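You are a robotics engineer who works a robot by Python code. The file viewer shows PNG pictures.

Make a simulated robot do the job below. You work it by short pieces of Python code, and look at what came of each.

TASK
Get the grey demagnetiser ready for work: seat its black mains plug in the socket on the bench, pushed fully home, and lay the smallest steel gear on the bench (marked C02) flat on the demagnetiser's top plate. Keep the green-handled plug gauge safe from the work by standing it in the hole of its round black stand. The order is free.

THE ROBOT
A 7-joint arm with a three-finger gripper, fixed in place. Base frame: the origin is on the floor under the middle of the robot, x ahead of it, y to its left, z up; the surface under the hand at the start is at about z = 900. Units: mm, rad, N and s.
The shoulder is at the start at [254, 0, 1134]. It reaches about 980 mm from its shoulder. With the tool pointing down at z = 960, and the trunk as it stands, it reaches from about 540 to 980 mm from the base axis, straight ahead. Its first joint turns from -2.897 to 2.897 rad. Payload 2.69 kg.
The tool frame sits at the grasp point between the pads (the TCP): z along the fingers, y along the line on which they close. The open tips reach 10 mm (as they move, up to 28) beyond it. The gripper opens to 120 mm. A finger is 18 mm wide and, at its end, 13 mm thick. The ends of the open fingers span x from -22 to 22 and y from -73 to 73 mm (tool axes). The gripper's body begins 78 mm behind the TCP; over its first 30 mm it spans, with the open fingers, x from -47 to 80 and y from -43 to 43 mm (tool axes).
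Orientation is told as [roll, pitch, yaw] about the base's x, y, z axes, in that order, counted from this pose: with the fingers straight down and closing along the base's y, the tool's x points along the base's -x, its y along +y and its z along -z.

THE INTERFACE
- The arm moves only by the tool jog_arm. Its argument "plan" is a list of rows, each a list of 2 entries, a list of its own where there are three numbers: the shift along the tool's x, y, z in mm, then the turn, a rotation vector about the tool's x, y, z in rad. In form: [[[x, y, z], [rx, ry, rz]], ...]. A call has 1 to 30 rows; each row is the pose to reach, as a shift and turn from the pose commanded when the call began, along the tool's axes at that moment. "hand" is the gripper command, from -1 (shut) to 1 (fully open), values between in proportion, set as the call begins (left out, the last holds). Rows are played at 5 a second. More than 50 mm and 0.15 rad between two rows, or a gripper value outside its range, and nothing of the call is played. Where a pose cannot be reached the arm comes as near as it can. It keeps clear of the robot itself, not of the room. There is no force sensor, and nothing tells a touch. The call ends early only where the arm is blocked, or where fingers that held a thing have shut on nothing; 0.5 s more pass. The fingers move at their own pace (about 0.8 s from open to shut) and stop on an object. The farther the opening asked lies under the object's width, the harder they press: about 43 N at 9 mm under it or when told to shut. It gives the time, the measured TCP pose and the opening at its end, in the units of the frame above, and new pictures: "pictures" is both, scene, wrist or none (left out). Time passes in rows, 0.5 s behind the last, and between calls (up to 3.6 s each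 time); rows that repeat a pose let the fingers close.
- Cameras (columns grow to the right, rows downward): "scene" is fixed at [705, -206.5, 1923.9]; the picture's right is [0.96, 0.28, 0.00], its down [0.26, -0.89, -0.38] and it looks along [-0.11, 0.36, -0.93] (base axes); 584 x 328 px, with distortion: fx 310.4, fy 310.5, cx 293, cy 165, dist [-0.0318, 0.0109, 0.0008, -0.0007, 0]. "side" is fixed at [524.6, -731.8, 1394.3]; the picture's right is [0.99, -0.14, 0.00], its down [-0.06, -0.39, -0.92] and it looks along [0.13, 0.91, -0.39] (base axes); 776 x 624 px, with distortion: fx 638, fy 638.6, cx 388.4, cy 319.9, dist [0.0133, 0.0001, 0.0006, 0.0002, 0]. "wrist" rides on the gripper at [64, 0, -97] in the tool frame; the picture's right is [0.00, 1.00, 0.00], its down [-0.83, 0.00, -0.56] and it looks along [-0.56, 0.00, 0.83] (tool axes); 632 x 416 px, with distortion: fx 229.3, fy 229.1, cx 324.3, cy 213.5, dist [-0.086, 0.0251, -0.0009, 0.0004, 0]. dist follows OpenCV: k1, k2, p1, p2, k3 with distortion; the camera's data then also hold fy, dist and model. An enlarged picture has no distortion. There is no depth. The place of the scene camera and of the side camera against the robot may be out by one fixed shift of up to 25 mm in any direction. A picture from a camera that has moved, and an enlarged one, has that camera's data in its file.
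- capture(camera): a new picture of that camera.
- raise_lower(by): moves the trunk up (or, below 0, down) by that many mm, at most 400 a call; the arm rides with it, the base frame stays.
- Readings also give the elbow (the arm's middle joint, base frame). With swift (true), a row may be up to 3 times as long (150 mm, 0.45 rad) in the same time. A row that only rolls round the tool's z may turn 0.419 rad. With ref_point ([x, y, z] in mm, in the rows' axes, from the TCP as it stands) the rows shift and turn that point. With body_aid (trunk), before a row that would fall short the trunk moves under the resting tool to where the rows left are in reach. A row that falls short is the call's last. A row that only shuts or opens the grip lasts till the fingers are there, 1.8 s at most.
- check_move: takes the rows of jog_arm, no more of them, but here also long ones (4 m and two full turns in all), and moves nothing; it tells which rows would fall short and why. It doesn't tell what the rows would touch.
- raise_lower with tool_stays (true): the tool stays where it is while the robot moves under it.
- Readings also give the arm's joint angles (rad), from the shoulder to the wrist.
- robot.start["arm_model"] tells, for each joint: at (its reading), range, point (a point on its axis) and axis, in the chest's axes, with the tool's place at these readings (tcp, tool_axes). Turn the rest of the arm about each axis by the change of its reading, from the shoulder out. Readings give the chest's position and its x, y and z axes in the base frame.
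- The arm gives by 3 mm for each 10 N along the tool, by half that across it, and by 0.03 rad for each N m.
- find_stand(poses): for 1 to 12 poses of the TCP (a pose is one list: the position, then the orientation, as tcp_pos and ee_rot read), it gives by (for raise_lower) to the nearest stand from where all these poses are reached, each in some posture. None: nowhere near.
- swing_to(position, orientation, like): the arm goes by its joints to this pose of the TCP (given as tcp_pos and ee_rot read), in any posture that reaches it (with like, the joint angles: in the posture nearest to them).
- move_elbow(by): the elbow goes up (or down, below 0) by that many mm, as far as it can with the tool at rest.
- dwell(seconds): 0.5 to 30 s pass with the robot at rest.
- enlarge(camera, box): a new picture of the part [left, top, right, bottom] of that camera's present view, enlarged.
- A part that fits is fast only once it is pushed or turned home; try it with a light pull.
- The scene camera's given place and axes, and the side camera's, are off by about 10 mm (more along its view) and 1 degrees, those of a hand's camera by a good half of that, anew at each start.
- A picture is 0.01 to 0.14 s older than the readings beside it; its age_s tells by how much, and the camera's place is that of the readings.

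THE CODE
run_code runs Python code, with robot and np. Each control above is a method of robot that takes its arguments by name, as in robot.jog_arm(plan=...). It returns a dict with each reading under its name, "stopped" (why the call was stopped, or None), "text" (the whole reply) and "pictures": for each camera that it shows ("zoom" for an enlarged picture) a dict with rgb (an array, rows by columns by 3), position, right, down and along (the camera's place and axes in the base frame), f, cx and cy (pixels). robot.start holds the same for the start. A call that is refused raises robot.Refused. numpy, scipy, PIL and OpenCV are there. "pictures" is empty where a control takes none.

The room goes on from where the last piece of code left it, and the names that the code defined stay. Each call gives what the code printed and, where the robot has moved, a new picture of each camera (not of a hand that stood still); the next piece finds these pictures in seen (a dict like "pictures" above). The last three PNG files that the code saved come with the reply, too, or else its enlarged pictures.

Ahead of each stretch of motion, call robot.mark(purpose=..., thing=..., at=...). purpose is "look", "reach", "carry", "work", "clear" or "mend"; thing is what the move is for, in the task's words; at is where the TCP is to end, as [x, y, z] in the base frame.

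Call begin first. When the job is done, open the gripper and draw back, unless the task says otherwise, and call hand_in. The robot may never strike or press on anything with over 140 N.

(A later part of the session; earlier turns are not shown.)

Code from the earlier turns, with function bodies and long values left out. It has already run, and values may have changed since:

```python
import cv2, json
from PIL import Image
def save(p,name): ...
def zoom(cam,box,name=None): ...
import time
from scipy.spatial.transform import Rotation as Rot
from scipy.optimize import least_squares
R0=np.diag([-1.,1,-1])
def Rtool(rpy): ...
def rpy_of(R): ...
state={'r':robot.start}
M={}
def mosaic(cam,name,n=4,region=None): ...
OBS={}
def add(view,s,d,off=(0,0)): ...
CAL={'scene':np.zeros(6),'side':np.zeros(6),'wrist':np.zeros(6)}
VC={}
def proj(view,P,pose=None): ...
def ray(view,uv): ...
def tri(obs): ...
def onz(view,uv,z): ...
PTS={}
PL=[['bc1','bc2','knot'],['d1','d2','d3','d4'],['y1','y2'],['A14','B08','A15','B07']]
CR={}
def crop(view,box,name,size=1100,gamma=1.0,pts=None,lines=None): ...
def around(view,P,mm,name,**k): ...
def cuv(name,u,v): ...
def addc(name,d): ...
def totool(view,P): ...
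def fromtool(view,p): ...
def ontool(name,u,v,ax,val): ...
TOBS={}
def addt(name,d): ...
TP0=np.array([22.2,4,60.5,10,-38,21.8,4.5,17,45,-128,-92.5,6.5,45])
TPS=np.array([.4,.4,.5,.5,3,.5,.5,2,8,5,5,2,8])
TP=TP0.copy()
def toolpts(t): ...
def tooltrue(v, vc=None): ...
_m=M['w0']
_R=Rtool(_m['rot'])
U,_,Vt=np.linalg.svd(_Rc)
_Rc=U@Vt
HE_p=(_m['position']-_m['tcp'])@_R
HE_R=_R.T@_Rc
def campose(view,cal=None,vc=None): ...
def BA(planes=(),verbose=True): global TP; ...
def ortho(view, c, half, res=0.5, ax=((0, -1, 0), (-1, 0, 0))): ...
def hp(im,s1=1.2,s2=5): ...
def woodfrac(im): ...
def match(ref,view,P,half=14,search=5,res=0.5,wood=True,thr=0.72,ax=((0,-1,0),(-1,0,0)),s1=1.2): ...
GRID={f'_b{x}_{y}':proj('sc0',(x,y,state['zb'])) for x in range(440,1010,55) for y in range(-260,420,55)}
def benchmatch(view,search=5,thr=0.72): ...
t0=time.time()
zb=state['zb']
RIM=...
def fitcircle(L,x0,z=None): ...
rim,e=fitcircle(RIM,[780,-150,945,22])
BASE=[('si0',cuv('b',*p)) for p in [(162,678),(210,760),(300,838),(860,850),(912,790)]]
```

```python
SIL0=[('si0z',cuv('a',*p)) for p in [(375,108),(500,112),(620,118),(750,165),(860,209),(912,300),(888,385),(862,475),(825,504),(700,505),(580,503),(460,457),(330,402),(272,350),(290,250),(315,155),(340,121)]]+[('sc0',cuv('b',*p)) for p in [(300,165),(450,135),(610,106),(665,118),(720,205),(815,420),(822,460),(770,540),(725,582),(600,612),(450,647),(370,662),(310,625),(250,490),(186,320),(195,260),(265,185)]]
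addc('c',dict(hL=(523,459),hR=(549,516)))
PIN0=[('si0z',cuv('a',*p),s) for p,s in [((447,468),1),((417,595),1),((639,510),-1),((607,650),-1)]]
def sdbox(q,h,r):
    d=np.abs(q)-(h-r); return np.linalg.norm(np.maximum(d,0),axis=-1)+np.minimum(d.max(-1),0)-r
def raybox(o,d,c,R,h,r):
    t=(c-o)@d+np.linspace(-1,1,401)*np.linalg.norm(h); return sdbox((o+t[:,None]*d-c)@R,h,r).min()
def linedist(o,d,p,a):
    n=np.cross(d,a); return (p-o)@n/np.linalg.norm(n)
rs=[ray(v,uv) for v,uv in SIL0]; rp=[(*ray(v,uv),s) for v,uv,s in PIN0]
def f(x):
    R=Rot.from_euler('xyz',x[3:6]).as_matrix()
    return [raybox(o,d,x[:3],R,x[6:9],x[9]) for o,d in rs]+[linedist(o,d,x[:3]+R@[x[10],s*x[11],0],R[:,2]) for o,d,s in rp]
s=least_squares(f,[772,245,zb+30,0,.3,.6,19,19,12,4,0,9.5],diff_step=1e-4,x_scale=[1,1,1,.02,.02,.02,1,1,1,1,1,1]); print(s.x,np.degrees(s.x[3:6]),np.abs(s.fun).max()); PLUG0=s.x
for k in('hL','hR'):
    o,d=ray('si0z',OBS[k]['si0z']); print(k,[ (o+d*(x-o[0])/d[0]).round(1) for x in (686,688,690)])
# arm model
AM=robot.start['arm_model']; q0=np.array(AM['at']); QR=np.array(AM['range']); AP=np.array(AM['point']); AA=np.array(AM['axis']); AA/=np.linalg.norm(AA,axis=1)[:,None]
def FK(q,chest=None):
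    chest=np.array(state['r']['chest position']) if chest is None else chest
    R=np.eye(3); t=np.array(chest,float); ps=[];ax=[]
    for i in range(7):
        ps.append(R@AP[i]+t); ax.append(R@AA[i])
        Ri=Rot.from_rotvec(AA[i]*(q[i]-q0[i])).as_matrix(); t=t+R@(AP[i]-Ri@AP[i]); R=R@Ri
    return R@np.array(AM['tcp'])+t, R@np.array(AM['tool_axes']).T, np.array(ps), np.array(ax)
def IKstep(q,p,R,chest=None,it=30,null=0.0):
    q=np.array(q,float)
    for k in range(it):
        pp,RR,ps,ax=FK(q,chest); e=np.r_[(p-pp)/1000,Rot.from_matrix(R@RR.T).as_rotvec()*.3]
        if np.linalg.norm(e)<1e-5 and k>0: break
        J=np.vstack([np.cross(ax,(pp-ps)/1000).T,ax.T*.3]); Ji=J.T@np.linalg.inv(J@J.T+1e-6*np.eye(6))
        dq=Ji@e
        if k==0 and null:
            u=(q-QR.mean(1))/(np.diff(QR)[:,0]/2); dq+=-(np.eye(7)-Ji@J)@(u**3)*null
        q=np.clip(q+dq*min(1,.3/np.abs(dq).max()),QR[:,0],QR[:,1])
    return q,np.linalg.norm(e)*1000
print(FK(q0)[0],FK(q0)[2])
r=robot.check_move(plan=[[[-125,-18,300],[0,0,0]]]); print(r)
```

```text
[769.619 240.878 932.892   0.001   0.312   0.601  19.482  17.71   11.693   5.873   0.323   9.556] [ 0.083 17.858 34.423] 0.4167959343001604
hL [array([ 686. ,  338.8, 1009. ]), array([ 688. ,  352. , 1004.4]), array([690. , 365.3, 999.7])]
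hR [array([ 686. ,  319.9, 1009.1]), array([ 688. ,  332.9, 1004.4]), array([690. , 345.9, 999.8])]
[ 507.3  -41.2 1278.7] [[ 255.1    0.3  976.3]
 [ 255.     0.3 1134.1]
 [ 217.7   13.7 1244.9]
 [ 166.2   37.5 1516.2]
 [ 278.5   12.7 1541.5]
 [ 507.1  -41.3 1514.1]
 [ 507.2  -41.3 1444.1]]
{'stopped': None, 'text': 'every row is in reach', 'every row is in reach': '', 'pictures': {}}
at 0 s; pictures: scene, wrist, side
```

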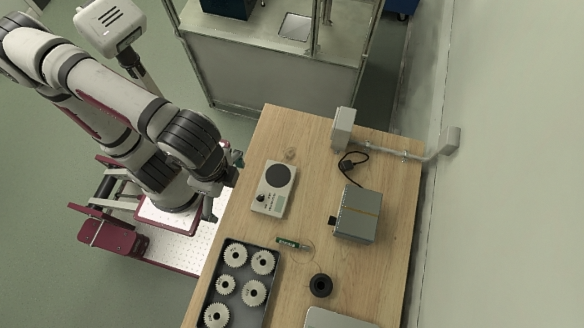

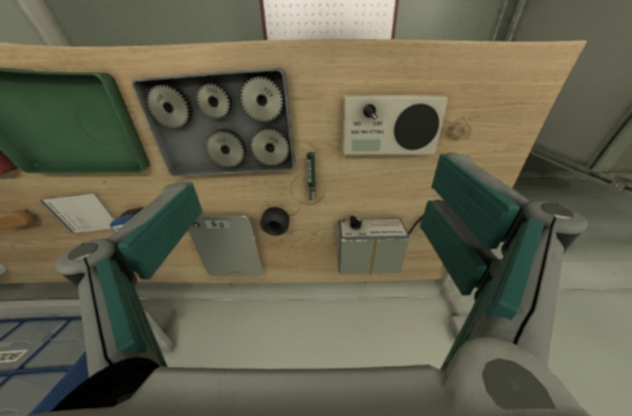

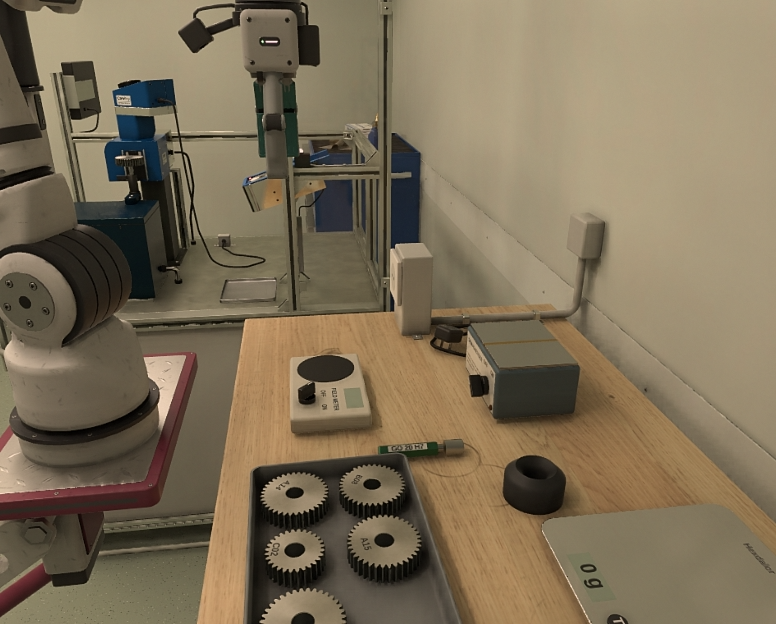

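```python
from scipy.spatial.transform import Slerp
D=np.radians
Rx=lambda a:Rot.from_euler('x',D(a)).as_matrix(); Ry=lambda a:Rot.from_euler('y',D(a)).as_matrix(); Rz=lambda a:Rot.from_euler('z',D(a)).as_matrix()
V=lambda *a:np.array(a,float)
state['cp']=V(507.2,-41.3,1278.5); state['cR']=Rtool([0,0,0])
def rows(poses,base=None):
    cp,cR=base or (state['cp'],state['cR'])
    return [[((np.array(p)-cp)@cR).round(3).tolist(),Rot.from_matrix(cR.T@R).as_rotvec().round(5).tolist()] for p,R in poses]
def ang(A,B): return Rot.from_matrix(A.T@B).magnitude()
def lin(a,b,dp=40,da=0.13):
    n=max(1,int(np.ceil(max(np.linalg.norm(b[0]-a[0])/dp,ang(a[1],b[1])/da)))); sl=Slerp([0,1],Rot.from_matrix([a[1],b[1]]))
    return [(a[0]+(b[0]-a[0])*t,sl(t).as_matrix()) for t in np.arange(1,n+1)/n]
def chain(ws,**k): return sum([lin(a,b,**k) for a,b in zip(ws[:-1],ws[1:])],[])
def sim(ws,q=None,chest=None,null=0.1,show=True):
    q=np.array(state['r']['joint angles']) if q is None else q; em=0; qs=[]
    for p,R in chain([FK(q,chest)[:2]]+list(ws),dp=20,da=.07):
        q,e=IKstep(q,p,R,chest,null=null); em=max(em,e); qs.append(q)
    qs=np.array(qs); mg=np.minimum(qs-QR[:,0],QR[:,1]-qs).min(0)
    if show: print('  q',q.round(2),'err',round(em,1),'margin',mg.round(2),'elbow',FK(q,chest)[2][3].round(0),'wrist',FK(q,chest)[2][5].round(0),'maxstep',np.abs(np.diff(qs,axis=0)).max().round(2))
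    return q
a=10
Rg=Ry(-a)@R0; pg=V(630,-59.8,zb+33)
qg=sim([(pg,Rg)])
for psi in (30,50,70,90,110,-45,-60):
    Rp=Rz(psi-180)@Ry(90)@Rg; pp=V(779,-154,zb+92)-23*V(np.cos(D(psi)),np.sin(D(psi)),0)
    ws=[(pg+[0,0,80],Rg),(pp+[0,0,60],Rp),(pp,Rp)]
    print(psi,np.degrees(ang(Rg,Rp))); sim(ws,qg)
    print(robot.check_move(plan=rows([(pg,Rg)]+ws))['text'])
print('plug')
Rpl=Rot.from_euler('xyz',PLUG0[3:6]).as_matrix()
for beta in (18,):
    Rgp=Rpl@Ry(-beta)@R0; pgp=PLUG0[:3]-Rgp[:,2]*22
    q1=sim([(pgp+[0,0,150],Rgp),(pgp,Rgp)])
    Rs=np.array([[0,0,-1.],[0,-1,0],[-1,0,0]]) # plug x (cable) down, plug z (back) to -x
    Ri=Rs@Ry(-beta)@R0; pi_=V(676,342,1004)-Ri[:,2]*22
    print(np.degrees(ang(Rgp,Ri)))
    for end in (180,-180):
        ws=[(pgp+[0,0,60],Rgp)]+[((pgp+[0,0,60])*(1-t)+t*(pi_+[-50,0,0]),Ry(-(90-beta)*t)@Rz(34.4+(end-34.4)*t)@R0) for t in np.linspace(.1,1,10)]+[(pi_,Ri)]
        sim(ws,q1); print(end,robot.check_move(plan=rows([(pgp+[0,0,150],Rgp),(pgp,Rgp)]+ws))['text'])
```

```text
q [ 0.28  0.39  0.11  2.4  -0.07  0.18 -0.11] err 0.0 margin [2.52 1.14 2.4  0.15 2.79 0.62 2.77] elbow [ 434.  -46. 1482.] wrist [ 589.  -60. 1168.] maxstep 0.07
30 158.9094188210009
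  q [1.07 0.87 0.39 2.14 1.74 1.08 0.11] err 0.0 margin [1.78 1.19 2.16 0.17 1.13 0.9  2.7 ] elbow [ 422. -277. 1359.] wrist [ 558. -281. 1037.] maxstep 0.08
every row is in reach
50 145.2245633302811
  q [1.01 0.94 0.31 1.84 1.28 1.23 0.44] err 0.0 margin [1.85 1.12 2.25 0.17 1.57 0.71 2.47] elbow [ 445. -280. 1335.] wrist [ 615. -349. 1037.] maxstep 0.07
every row is in reach
70 132.14507055848216
  q [0.92 1.06 0.28 1.49 0.98 1.48 0.65] err 0.0 margin [1.95 1.   2.28 0.17 1.85 0.46 2.29] elbow [ 483. -279. 1293.] wrist [ 692. -393. 1037.] maxstep 0.07
every row is in reach
90 119.99999999999999
  q [0.8  1.22 0.28 1.1  0.77 1.8  0.77] err 0.0 margin [2.06 0.84 2.28 0.17 2.04 0.16 2.18] elbow [ 527. -266. 1234.] wrist [ 779. -409. 1037.] maxstep 0.07
every row is in reach
110 109.20747972534416
  q [0.79 1.59 1.1  0.52 0.02 2.01 1.14] err 56.4 margin [2.04 0.46 1.46 0.17 2.4  0.   1.8 ] elbow [ 555. -254. 1107.] wrist [ 867. -396. 1037.] maxstep 0.18
would fall short: row 3, 4 (row 3: joint 6 at its end (1 is at the shoulder); short by 25.0 mm and 0.227 rad; the last pose is in reach with the trunk moved by -100.0 mm; with body_aid the robot looks for a place from which the rows are in reach)
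-45 148.60028519008097
  q [-0.33  0.81 -0.28  2.35 -2.26  1.24  0.13] err 0.0 margin [2.52 1.25 2.27 0.17 0.61 0.77 2.84] elbow [ 552.   90. 1377.] wrist [ 599.   26. 1037.] maxstep 0.09
every row is in reach
-60 138.59037789072914
  q [-0.38  0.84 -0.25  2.18 -1.85  1.18 -0.09] err 0.0 margin [2.49 1.22 2.32 0.17 1.02 0.83 2.78] elbow [ 552.  108. 1370.] wrist [ 652.   67. 1037.] maxstep 0.09
every row is in reach
plug
  q [-0.17  0.76  0.4   1.61 -0.37  0.85  0.11] err 0.0 margin [2.53 1.15 2.08 0.53 2.5  0.58 2.79] elbow [ 545.   64. 1393.] wrist [ 769.  240. 1190.] maxstep 0.06
152.39127735318604
  q [-1.1   0.68 -0.    2.26 -1.98  1.17 -0.2 ] err 0.0 margin [1.7  1.32 2.12 0.24 0.89 0.77 2.74] elbow [ 381.  245. 1416.] wrist [ 431.  342. 1084.] maxstep 0.07
180 every row is in reach
  q [-1.29  0.69 -0.23  2.26  1.19 -1.04  3.  ] err 13.9 margin [0.96 1.21 1.47 0.23 1.55 0.95 0.  ] elbow [ 340.  266. 1413.] wrist [ 431.  342. 1083.] maxstep 0.19
-180 would fall short: row 8, 9, 10, 11, 12, 13, 14 (row 8: the arm would meet the robot's body; short by 3.0 mm and 0.07 rad; another posture of the arm reaches the last pose; with body_aid the robot looks for a place from which the rows are in reach)
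at 0 s; pictures: scene, wrist, side
```

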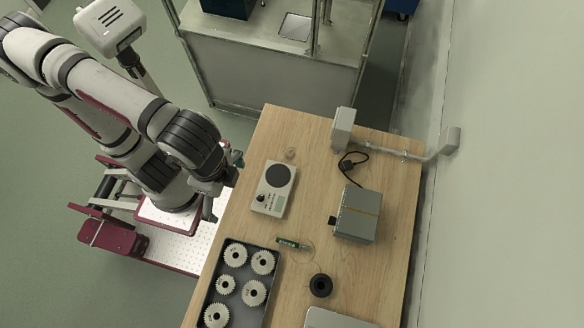

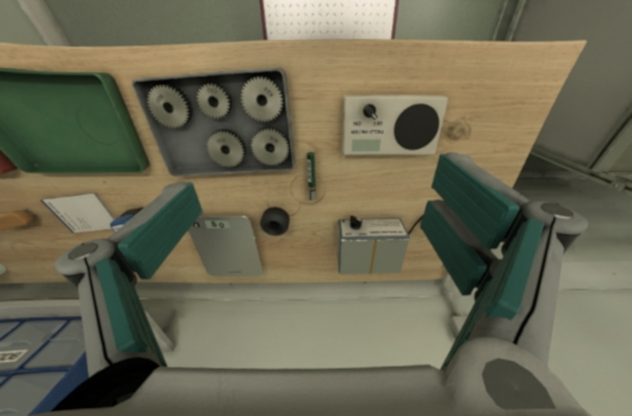

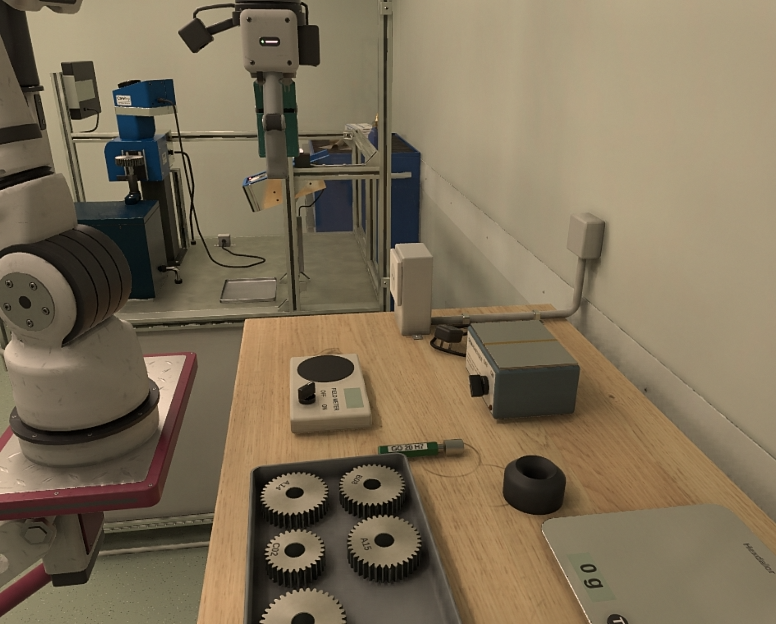

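```python
from scipy.ndimage import gaussian_filter1d
def timed(dense,v=42,w=0.135,ramp=2.0):
    P=np.array([p for p,R in dense]); Rs_=Rot.from_matrix([R for p,R in dense])
    ds=np.maximum(np.linalg.norm(np.diff(P,axis=0),axis=1)/v,(Rs_[:-1].inv()*Rs_[1:]).magnitude()/w)+1e-9
    s=np.r_[0,np.cumsum(ds)]; n=max(1,int(np.ceil(s[-1]+ramp)))
    k=np.arange(n)+.5; vel=np.minimum(1,np.minimum(k,n-k)/max(ramp,1e-6)); u=np.minimum(np.cumsum(vel)/vel.sum()*s[-1],s[-1])
    sl=Slerp(s,Rs_)
    return [(np.array([np.interp(t,s,P[:,i]) for i in range(3)]),sl(t).as_matrix()) for t in u]
def bez(ctrl,t):
    c=[np.array(x,float) for x in ctrl]
    while len(c)>1: c=[a*(1-t)+b*t for a,b in zip(c[:-1],c[1:])]
    return c[0]
def sstep(t,a=0,b=1): u=np.clip((t-a)/(b-a),0,1); return u*u*(3-2*u)
def curve(ctrl,Rend=None,win=(0,1),start=None):
    p0,Ra=start or (state['cp'],state['cR']); sl=Slerp([0,1],Rot.from_matrix([Ra,Ra if Rend is None else Rend]))
    return [(bez([p0]+list(ctrl),t),sl(t if win==(0,1) else sstep(t,*win)).as_matrix()) for t in np.linspace(0,1,200)]
def play(poses,opening=None,**kw):
    assert len(poses)<=30,len(poses)
    if opening is not None: kw['hand']=float(np.clip(opening/60-1,-1,1))
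    r=robot.jog_arm(plan=rows(poses),**kw); state['r']=r
    state['cp'],state['cR']=np.array(poses[-1][0],float),poses[-1][1]
    print(r['text']); print('stopped',r['stopped'],'rows',len(poses),'dpos',np.array(r['tcp_pos'])-state['cp'],'drot',Rot.from_matrix(Rtool(r['ee_rot'])@state['cR'].T).as_rotvec())
    return r
def check(poses): print(robot.check_move(plan=rows(poses))['text'])
Rg=Ry(-8)@R0; pg=V(634,-59.8,zb+33)
pre=pg+[0,0,45]
path=timed(curve([pre+[0,0,110],pre],Rg)); check(path)
robot.mark(purpose='reach',thing='green-handled plug gauge',at=pg.round().tolist())
r=play(path,opening=27)
mosaic('wrist','w1',4); mosaic('side','si1',4,(230,150,600,560));
```

```text
every row is in reach
time_s: 3.0
tcp_pos: [631.8, -57.8, 983.0]
ee_rot: [-0.001, -0.135, -0.001]
opening: 26.3
joint angles: [0.295, 0.281, 0.141, 2.344, -0.045, 0.386, -0.12]
elbow: [395.3, -39.7, 1501.8]
joints allow a turn about the tool's z of: [4.363, -4.014]
trunk travel left (down, up): [-431.0, 155.0]
chest position: [255.8, 0.4, 1132.7]
chest axes: [[1.0, 0.0, -0.0007], [0.0, 1.0, -0.0001], [0.0007, 0.0001, 1.0]]
stopped None rows 10 dpos [-2.2   2.    1.32] drot [-0.001  0.005 -0.001]
w1 (1798, 2717, 3) 25 tiles; cx,cy 1394.0 920.0 ['stopped', 'text', '3.60 times; it has an f, cx and cy of its own', 'pictures']
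si1 (1642, 1478, 3) 9 tiles; cx,cy 634.0 682.0 ['stopped', 'text', '4.01 times; it has an f, cx and cy of its own', 'pictures']
at 3 s; pictures: scene, wrist, side, 125_zoom.png, 126_zoom.png, 127_zoom.png
```

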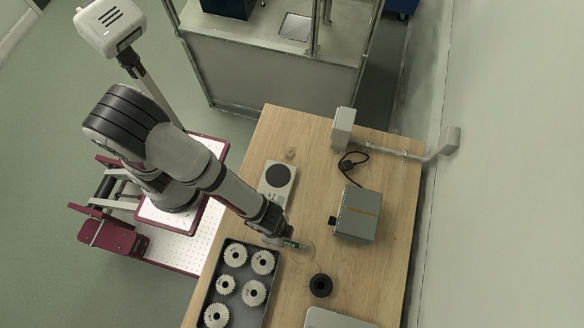

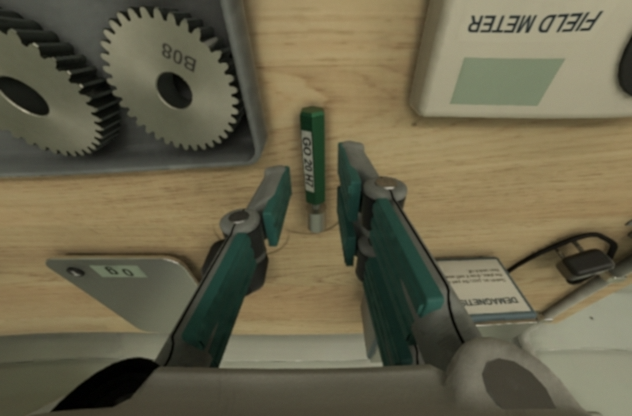

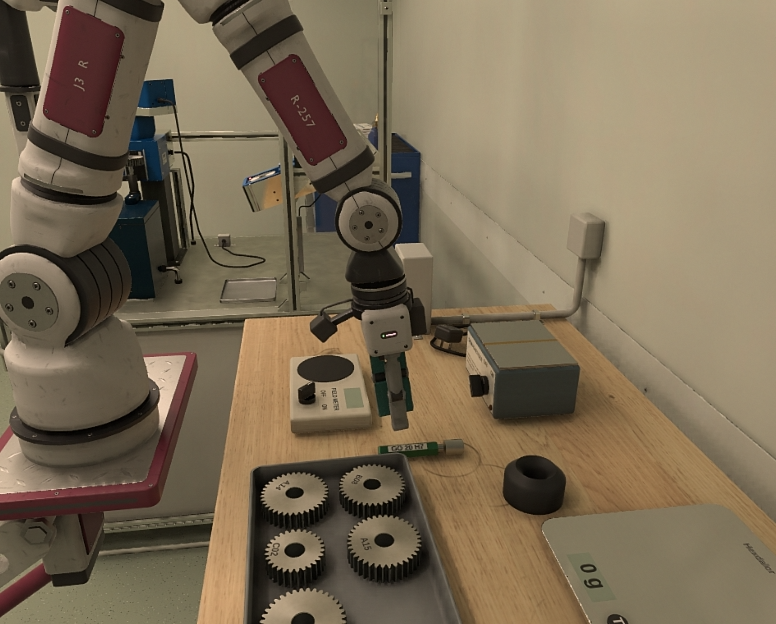

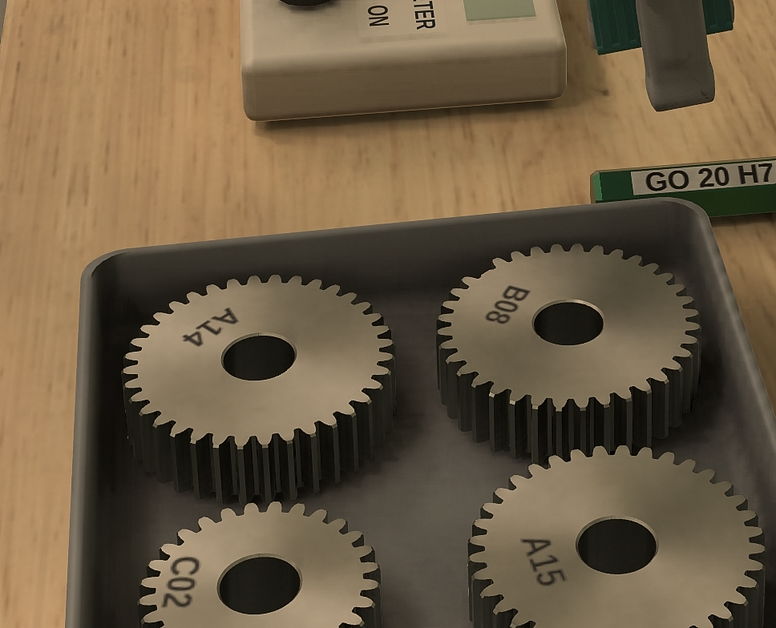

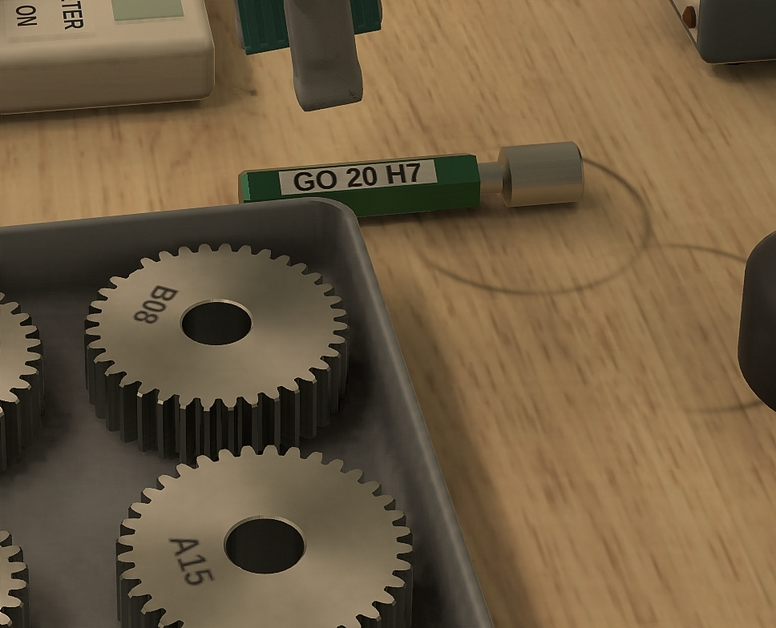

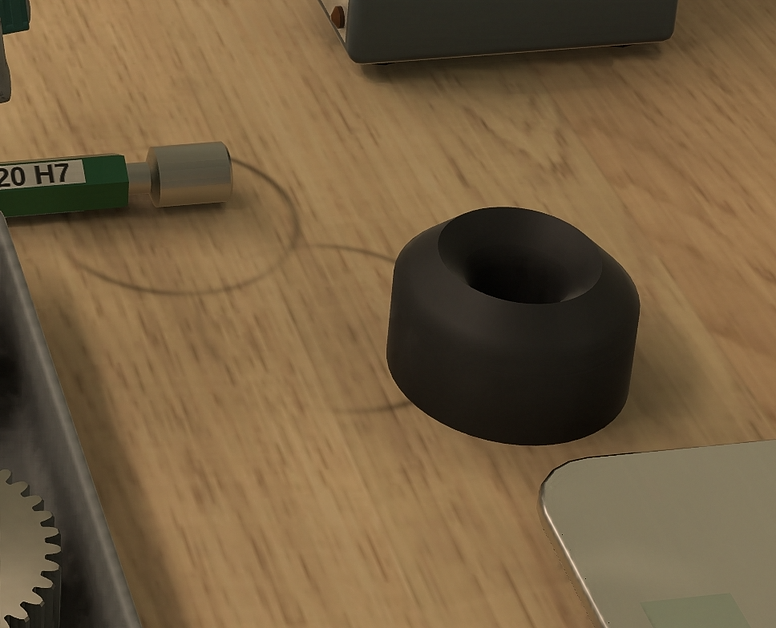

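```python
def tcp_from(p):
    Rc=np.stack([p['right'],p['down'],p['along']],1); U,_,Vt=np.linalg.svd(Rc); R=U@Vt@HE_R.T; return np.array(p['position'])-R@HE_p, rpy_of(R)
print(tcp_from(M['w1']),tcp_from(seen['wrist']))
c=robot.capture(camera='wrist'); print(c['text'],tcp_from(c['pictures']['wrist']))
benchmatch('w1',search=7,thr=.65)
def featmatch(view,keys,ref='sc0',half=12,search=6,thr=.6):
    for k in keys:
        P=onz(ref,OBS[k][ref],PTS[k][2]); r=match(ref,view,P,half=half,search=search,wood=False,thr=thr)
        if r: OBS[k][view]=r[0]; print(k,round(r[1],2),r[2])
around('si1',fromtool('si1',(0,0,-50)),120,'a',gamma=.7)
crop('w1',(500,150,1700,1150),'b',size=1300)
crop('w1',(1800,100,2717,800),'c')
```

```text
(array([632.434, -57.357, 984.404]), array([-0.001, -0.137, -0.002])) (array([632.434, -57.357, 984.404]), array([-0.001, -0.137, -0.002]))
taken (array([632.434, -57.357, 984.404]), array([-0.001, -0.137, -0.002]))
w1 20 matches; shift [-1.397  0.472  0.   ] [1.649 1.465 0.   ]
at 3 s; pictures: a.png, b.png, c.png
```

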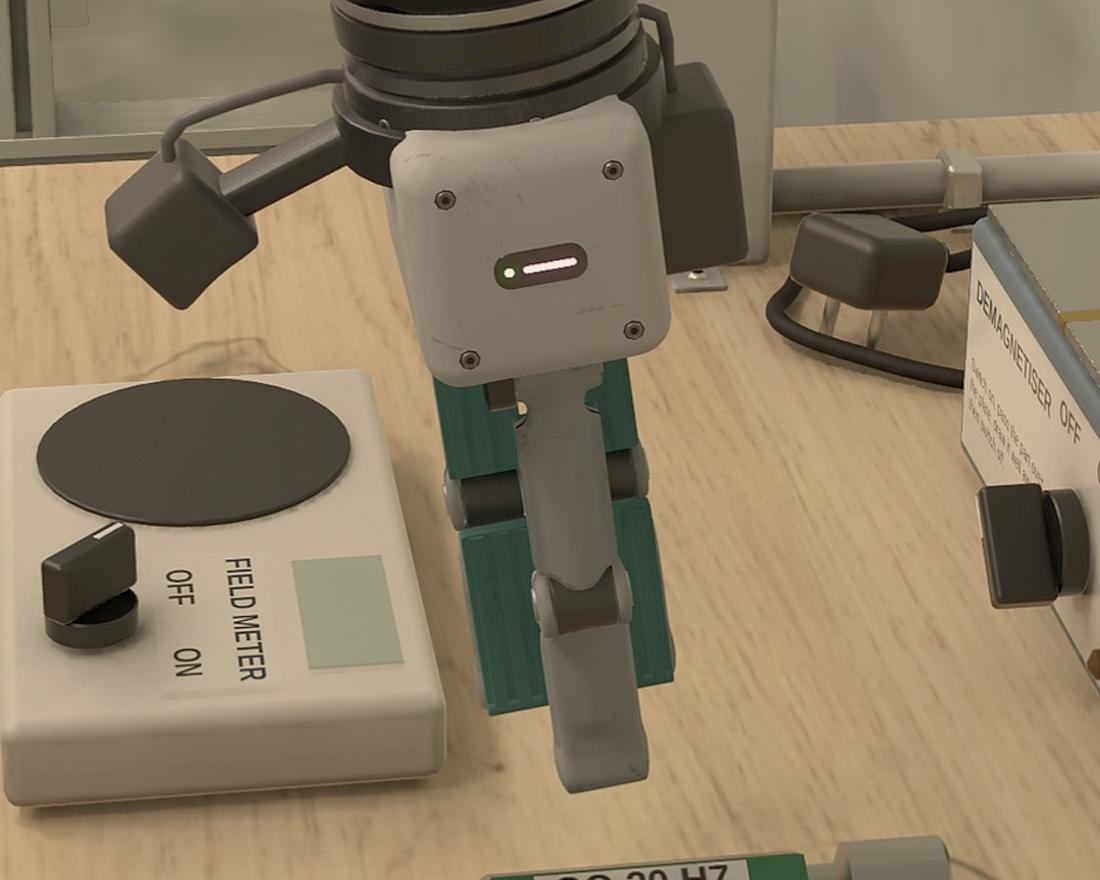

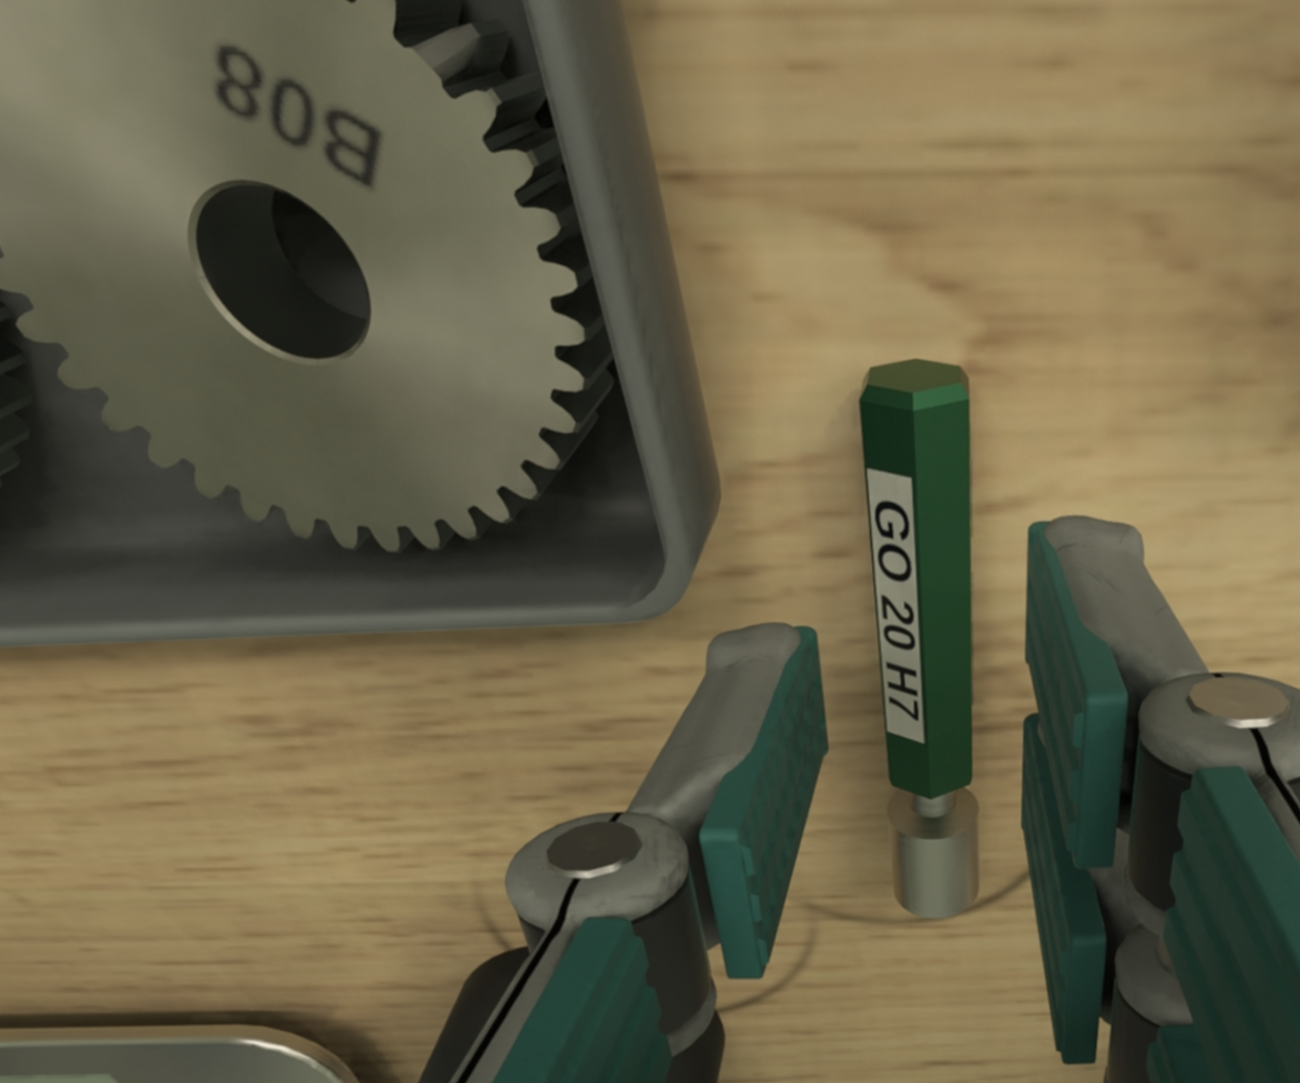

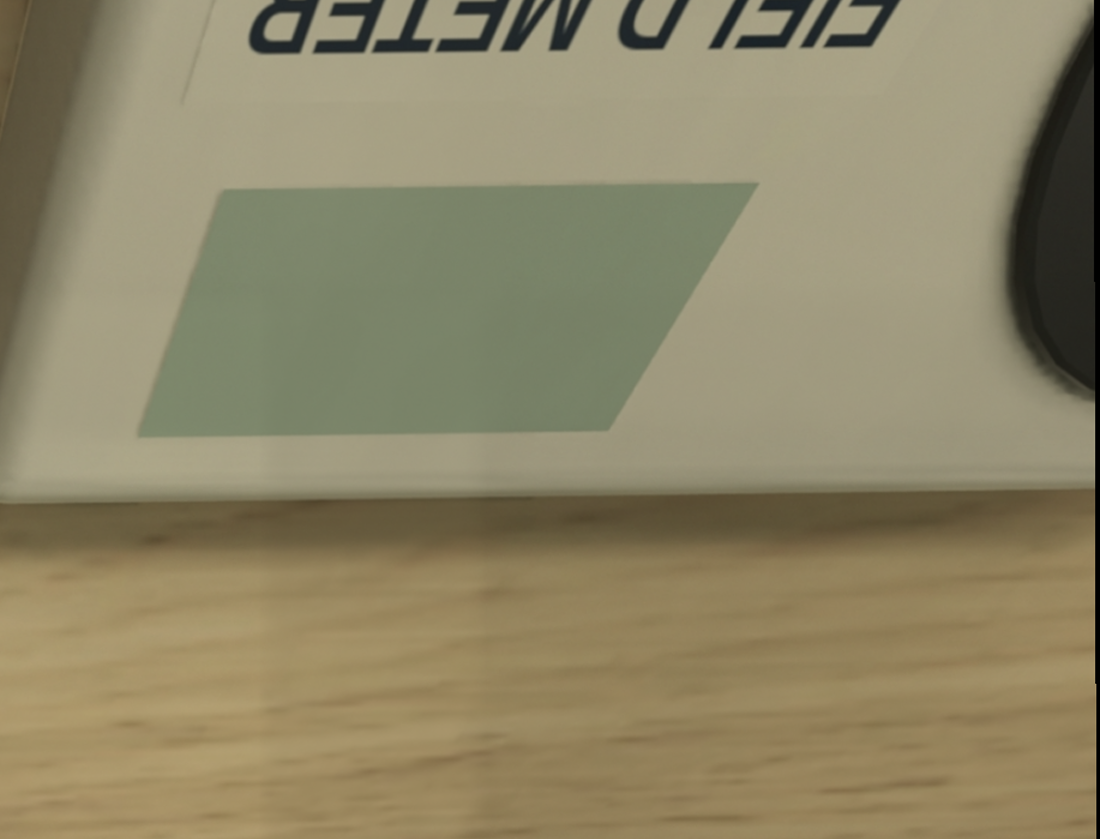

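```python
addt('a',dict(s1=(445,200),s2=(612.5,170.5),s3=(469.5,360),s4=(633.5,330),led=(510,272.5)))
addc('b',dict(gl0=(912,477),gl1=(924,743),gl2=(887,732),gl3=(867,469)))
addc('c',dict(d1=(760,183),d2=(609,430),d3=(137,437),d4=(223,189)))
def circ_center(name,pts,z):
    view=CR[name][0]; L=[(view,cuv(name,*p)) for p in pts]; c=np.mean([onz(v,uv,z) for v,uv in L],0); x,e=fitcircle(L,[*c,10],z); return proj(view,(x[0],x[1],z)),x[3],e
u,rr,e=circ_center('b',[(188,232),(240,179),(320,209),(371,306),(318,364),(235,330),(203,283)],926.5); print(rr,e); OBS['B08']['w1']=u
BA(PL,verbose=False); benchmatch('w1',search=3,thr=.65); BA(PL,verbose=['gl0','gl1','gl2','gl3','C02','B08','d1','d3','foot'])
zb=state['zb']
print(ontool('a',489,715,1,14),ontool('a',673,682,1,14),ontool('b',1030,523,1,14),ontool('b',815,628,1,-14),ontool('b',829,752,1,-14))
print('gauge in tool',totool('w1',PTS['gl0']),totool('w1',PTS['gl1']))
print('handle',[onz('w1',cuv('b',*p),zb+dz) for p,dz in [((915,409),19),((930,798),19.2),((861,402),14.4),((969,398),14.4)]])
print('tray',[onz('w1',cuv('b',*p),zb+dz) for p,dz in [((720,490),1),((660,200),1),((690,570),28),((650,618),28)]])
```

```text
10.496710255248331 0.3664577353268932
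cost 79.8 n 384 bench 901.6 TP [  22.2    3.9   61.4    9.9  -37.7   21.9    4.3   17.    39.8 -128.   -92.     6.3   41.4]
scene [ 4.5  8.2 -7.4] [ 5.8 -0.7  6.9] sd [1.1 1.4 1.8] [1.3 1.3 1.8]
side [ -0.9  -1.8 -10.1] [-0.4  2.1 -4.8] sd [1.4 1.5 0.9] [0.4 1.7 0.8]
wrist [6.  2.8 4.2] [-9.9  3.8 20. ] sd [0.2 0.3 0.5] [1.1 1.6 1.2]
sc0 83 rms 0.32 
si0 73 rms 0.32 
w0 67 rms 0.37 [ 0.1  0.5 -0.2  1.4 -1.  -0.1]
w1 29 rms 0.26 [-0.1 -0.5  0.2 -0.6  1.7  1.3]
w1 22 matches; shift [-0.067 -0.097  0.   ] [0.209 0.139 0.   ]
cost 78.6 n 388 bench 901.65 TP [  22.2    3.9   61.4    9.9  -37.7   21.9    4.3   17.    39.8 -128.   -92.     6.3   41.4]
scene [ 4.6  8.3 -7.5] [ 5.7 -0.8  6.9] sd [1.1 1.4 1.8] [1.3 1.3 1.8]
side [ -0.9  -1.7 -10.1] [-0.4  2.1 -4.8] sd [1.4 1.5 0.9] [0.4 1.7 0.8]
wrist [6.1 2.8 4.2] [-9.9  3.8 20. ] sd [0.2 0.3 0.5] [1.1 1.6 1.2]
sc0 84 rms 0.32 
si0 73 rms 0.32 
w0 67 rms 0.36 [ 0.1  0.5 -0.1  1.4 -1.  -0.1]
w1 31 rms 0.24 [-0.1 -0.5  0.2 -0.6  1.7  1.3]
B08 [ 593.1 -139.2  924.9] [0.5 0.5 0.8] {'sc0': 0.2, 'si0': 0.6, 'w0': 2.0, 'w1': 0.8}
C02 [ 504.7 -231.2  924.6] [0.6 0.6 0.9] {'sc0': 0.7, 'si0': 0.2, 'w0': 0.7}
d1 [577.4  78.7 929.7] [0.5 0.6 0.8] {'sc0': 0.8, 'si0': 1.4, 'w0': 0.8, 'w1': 0.4}
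d3 [601.3  22.6 929.6] [0.4 0.5 0.8] {'sc0': 0.5, 'si0': 1.0, 'w0': 1.1, 'w1': 0.4}
foot [727.9 296.5 905.1] [0.9 1.2 1. ] {'sc0': 0.2, 'si0': 0.2}
gl0 [622.2 -60.  920.3] [0.4 0.4 0.8] {'sc0': 0.4, 'si0': 0.1, 'w0': 0.6, 'w1': 0.3}
gl1 [672.1 -60.  920.6] [0.5 0.5 0.8] {'sc0': 0.4, 'si0': 0.6, 'w0': 0.4, 'w1': 0.3}
gl2 [672.3 -67.1 916.8] [0.5 0.5 0.8] {'sc0': 0.3, 'si0': 0.4, 'w0': 0.5, 'w1': 0.3}
gl3 [622.3 -67.1 916.6] [0.4 0.4 0.8] {'sc0': 0.5, 'si0': 0.6, 'w0': 1.1, 'w1': 0.8}
[21.512 14.    26.081] [-21.861  14.     26.568] [18.949 14.    33.748] [  7.705 -14.     27.295] [-11.446 -14.     28.628]
gauge in tool [17.959 -2.139 60.83 ] [-31.556  -2.12   67.287]
handle [array([612.1  , -59.051, 920.654]), array([685.233, -59.339, 920.854]), array([612.553, -67.199, 916.054]), array([612.182, -51.169, 916.054])]
tray [array([631.227, -93.649, 902.654]), array([588.884, -94.777, 902.654]), array([632.255, -93.745, 929.654]), array([ 640.3  , -101.571,  929.654])]
at 3 s; pictures: none, as the robot has not moved
```

```python
state['cp']=V(632.1,-57.9,983.5); state['cR']=Rtool([-0.001,-0.136,-0.001])
pg=V(634.5,-59.3,934.7)
robot.mark(purpose='reach',thing='green-handled plug gauge',at=pg.round().tolist())
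r=play(timed(curve([pg+[0,0,20],pg],Rg),v=25,ramp=1.5))
p=zoom('wrist',[235,110,400,270],'a'); print(tcp_from(p)); p=zoom('side',[350,390,480,490],'b')
```

```text
time_s: 4.2
tcp_pos: [637.1, -61.2, 932.0]
ee_rot: [0.002, -0.144, 0.0]
opening: 26.3
joint angles: [0.272, 0.419, 0.108, 2.361, -0.073, 0.223, -0.105]
elbow: [442.9, -47.3, 1478.0]
joints allow a turn about the tool's z of: [4.363, -4.014]
trunk travel left (down, up): [-431.0, 155.0]
chest position: [255.9, 0.3, 1132.6]
chest axes: [[1.0, 0.0, -0.0008], [0.0, 1.0, 0.0], [0.0008, 0.0, 1.0]]
stopped None rows 4 dpos [ 2.6 -1.9 -2.7] drot [ 0.002 -0.004  0.   ]
(array([635.834, -60.756, 932.746]), array([ 0.002, -0.144, -0.001]))
at 4 s; pictures: scene, wrist, side, a.png, b.png
```

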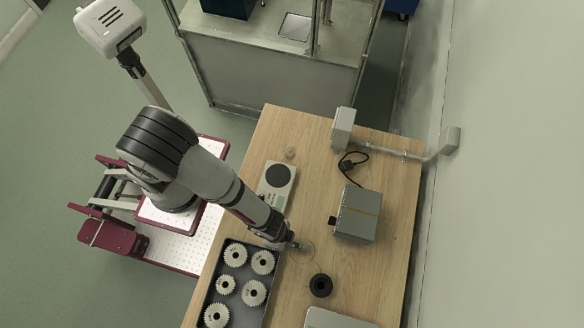

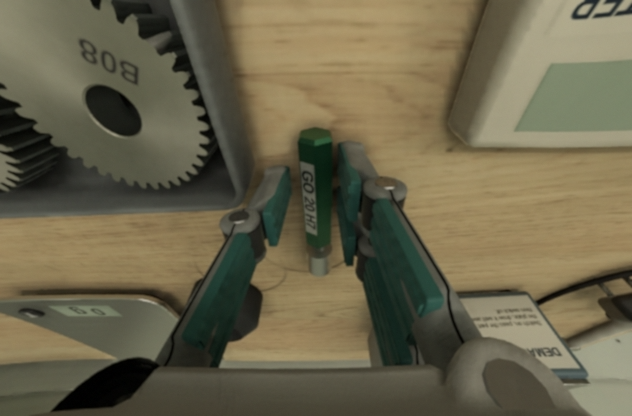

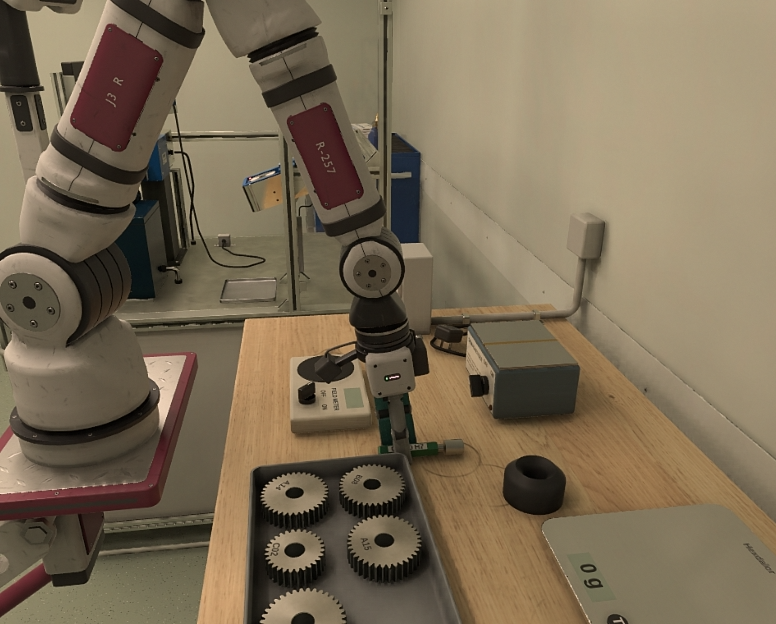

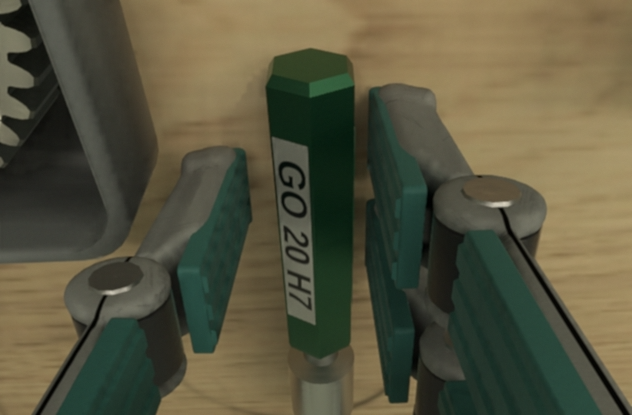

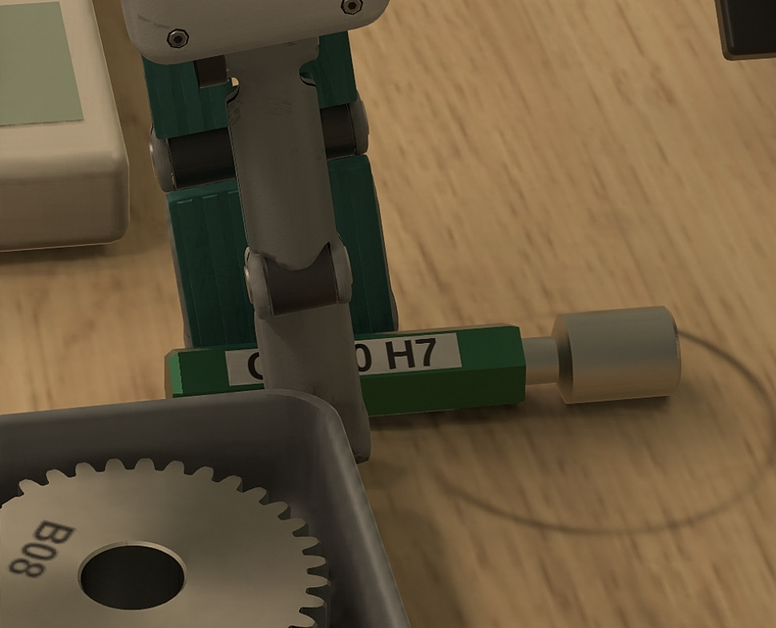

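```python
state['cp']=V(636.5,-61.1,932.8); state['cR']=Rtool([0.001,-0.1435,0.0])
robot.mark(purpose='reach',thing='green-handled plug gauge',at=[636,-59,934])
r=play([(V(636.5,-59.5,934.2),state['cR'])]*2,opening=0)
p=zoom('wrist',[235,110,400,290],'a'); print(tcp_from(p))
```

```text
time_s: 4.7
tcp_pos: [635.5, -59.7, 934.3]
ee_rot: [0.002, -0.142, 0.0]
opening: 19.2
joint angles: [0.267, 0.41, 0.108, 2.363, -0.072, 0.23, -0.101]
elbow: [437.8, -47.4, 1478.1]
joints allow a turn about the tool's z of: [4.363, -4.014]
trunk travel left (down, up): [-431.0, 155.0]
chest position: [255.9, 0.4, 1132.6]
chest axes: [[1.0, 0.0, -0.0008], [0.0, 1.0, -0.0001], [0.0008, 0.0001, 1.0]]
stopped None rows 2 dpos [-1.  -0.2  0.1] drot [0.001 0.001 0.   ]
(array([633.654, -58.906, 934.573]), array([ 0.002, -0.143, -0.001]))
at 5 s; pictures: scene, wrist, side, a.png
```

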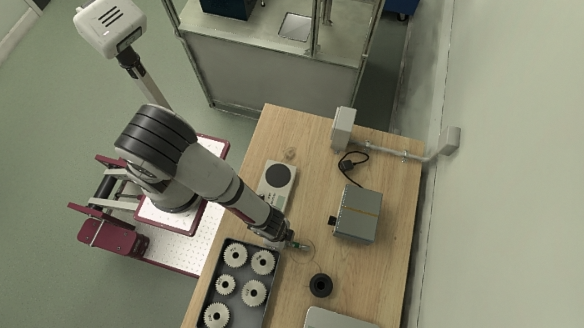

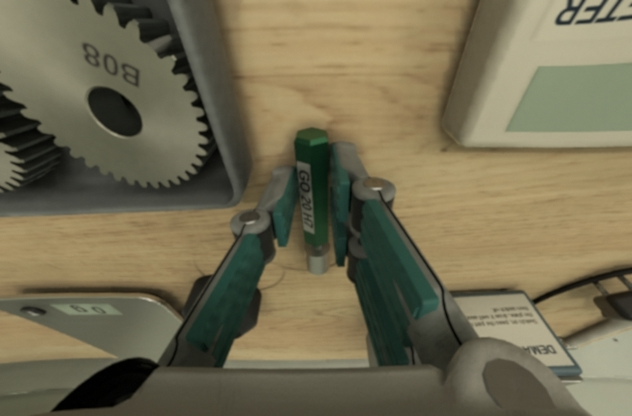

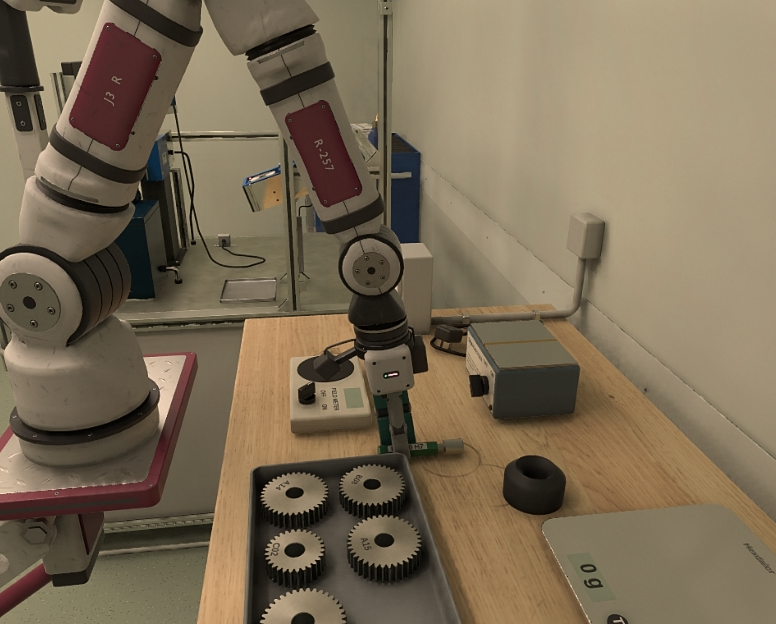

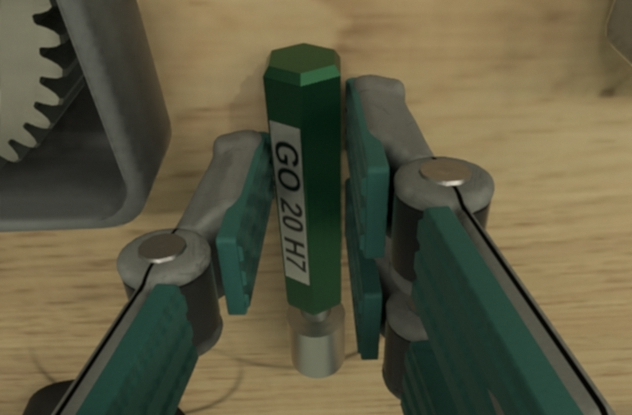

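```python
p=zoom('wrist',[235,110,400,290],'a'); print(tcp_from(p),p['age_s'])
rim,e=fitcircle(RIM,[780,-150,945,22]); print('rim',rim,e,fitcircle(BASE,rim,zb))
# gauge head tip in tool frame
Rh=Rtool([0.001,-0.143,0]); gt=(V(720,-59.5,zb+10)-V(635.5,-59.5,934.3))@Rh; ga=V(1,0,0)@Rh; print(gt,ga)
psi=65
Rp=Rz(psi-180)@Ry(90)@Rh
tip=V(rim[0],rim[1],rim[2]+12); pa=tip-Rp@gt; print(pa,Rp@ga)
p0=state['cp']
dense=curve([p0+[0,0,130],V(700,-130,1090),pa+[0,0,50],pa],Rp,win=(0.07,0.97))
path=timed(dense,v=35,w=0.13,ramp=2.5); print(len(path)); check(path)
for p,R in path: print(p.round(0),'tip',(p+R@gt).round(0),'wrist',(p+R@[0,0,-235]).round(0),'box',(p+R@[-47,0,-90]).round(0)[2],'cam',(p+R@[80,0,-105]).round(0)[2])
sim(path)
```

```text
(array([633.654, -58.906, 934.573]), array([ 0.002, -0.143, -0.001])) 0.024
rim [ 780.996 -153.965  941.067   23.228] 0.2172853887885502 (array([ 780.421, -154.862, 4639.429,   34.507]), np.float64(0.24566320327400604))
[-80.41   -0.034  34.457] [-0.99  -0.     0.143]
[ 771.426 -174.489 1037.567] [-0. -0. -1.]
23
every row is in reach
[637. -60. 941.] tip [721. -60. 918.] wrist [ 603.  -60. 1174.] box 1037.0 cam 1033.0
[638. -61. 961.] tip [722. -61. 939.] wrist [ 604.  -61. 1194.] box 1057.0 cam 1054.0
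[643. -66. 994.] tip [727. -68. 970.] wrist [ 613.  -71. 1227.] box 1089.0 cam 1088.0
[ 651.  -75. 1019.] tip [734. -81. 991.] wrist [ 632.  -96. 1252.] box 1112.0 cam 1117.0
[ 659.  -82. 1033.] tip [ 739.  -92. 1000.] wrist [ 649. -121. 1265.] box 1122.0 cam 1136.0
[ 666.  -89. 1043.] tip [ 744. -103. 1005.] wrist [ 664. -146. 1271.] box 1128.0 cam 1150.0
[ 673.  -96. 1051.] tip [ 747. -112. 1007.] wrist [ 677. -171. 1273.] box 1130.0 cam 1161.0
[ 680. -102. 1057.] tip [ 750. -120. 1008.] wrist [ 688. -196. 1272.] box 1129.0 cam 1170.0
[ 686. -108. 1062.] tip [ 752. -128. 1008.] wrist [ 697. -219. 1268.] box 1127.0 cam 1177.0
[ 693. -113. 1066.] tip [ 754. -134. 1007.] wrist [ 705. -242. 1262.] box 1123.0 cam 1183.0
[ 699. -119. 1069.] tip [ 756. -139. 1005.] wrist [ 710. -264. 1253.] box 1118.0 cam 1187.0
[ 706. -125. 1071.] tip [ 757. -144. 1003.] wrist [ 713. -285. 1242.] box 1112.0 cam 1190.0
[ 712. -130. 1073.] tip [ 759. -148. 1001.] wrist [ 714. -304. 1230.] box 1105.0 cam 1192.0
[ 719. -135. 1074.] tip [ 760. -151.  999.] wrist [ 714. -322. 1217.] box 1097.0 cam 1192.0
[ 725. -141. 1075.] tip [ 761. -153.  996.] wrist [ 712. -337. 1202.] box 1089.0 cam 1191.0
[ 732. -146. 1075.] tip [ 763. -154.  993.] wrist [ 708. -351. 1187.] box 1080.0 cam 1189.0
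[ 738. -151. 1074.] tip [ 765. -155.  991.] wrist [ 703. -362. 1171.] box 1071.0 cam 1186.0
[ 745. -156. 1072.] tip [ 767. -155.  988.] wrist [ 697. -371. 1154.] box 1061.0 cam 1181.0
[ 751. -161. 1070.] tip [ 770. -155.  984.] wrist [ 690. -377. 1137.] box 1051.0 cam 1175.0
[ 758. -166. 1065.] tip [ 773. -154.  980.] wrist [ 683. -382. 1119.] box 1040.0 cam 1167.0
[ 766. -171. 1058.] tip [ 777. -153.  973.] wrist [ 675. -384. 1098.] box 1027.0 cam 1154.0
[ 771. -174. 1044.] tip [ 780. -154.  960.] wrist [ 672. -385. 1078.] box 1011.0 cam 1138.0
[ 771. -174. 1038.] tip [ 781. -154.  953.] wrist [ 673. -385. 1071.] box 1004.0 cam 1132.0
  q [0.95 0.96 0.3  1.6  1.07 1.45 0.65] err 0.0 margin [1.91 1.1  2.27 0.2  1.78 0.48 2.35] elbow [ 464. -272. 1328.] wrist [ 673. -386. 1071.] maxstep 0.08
at 5 s; pictures: scene, wrist, side, a.png
```

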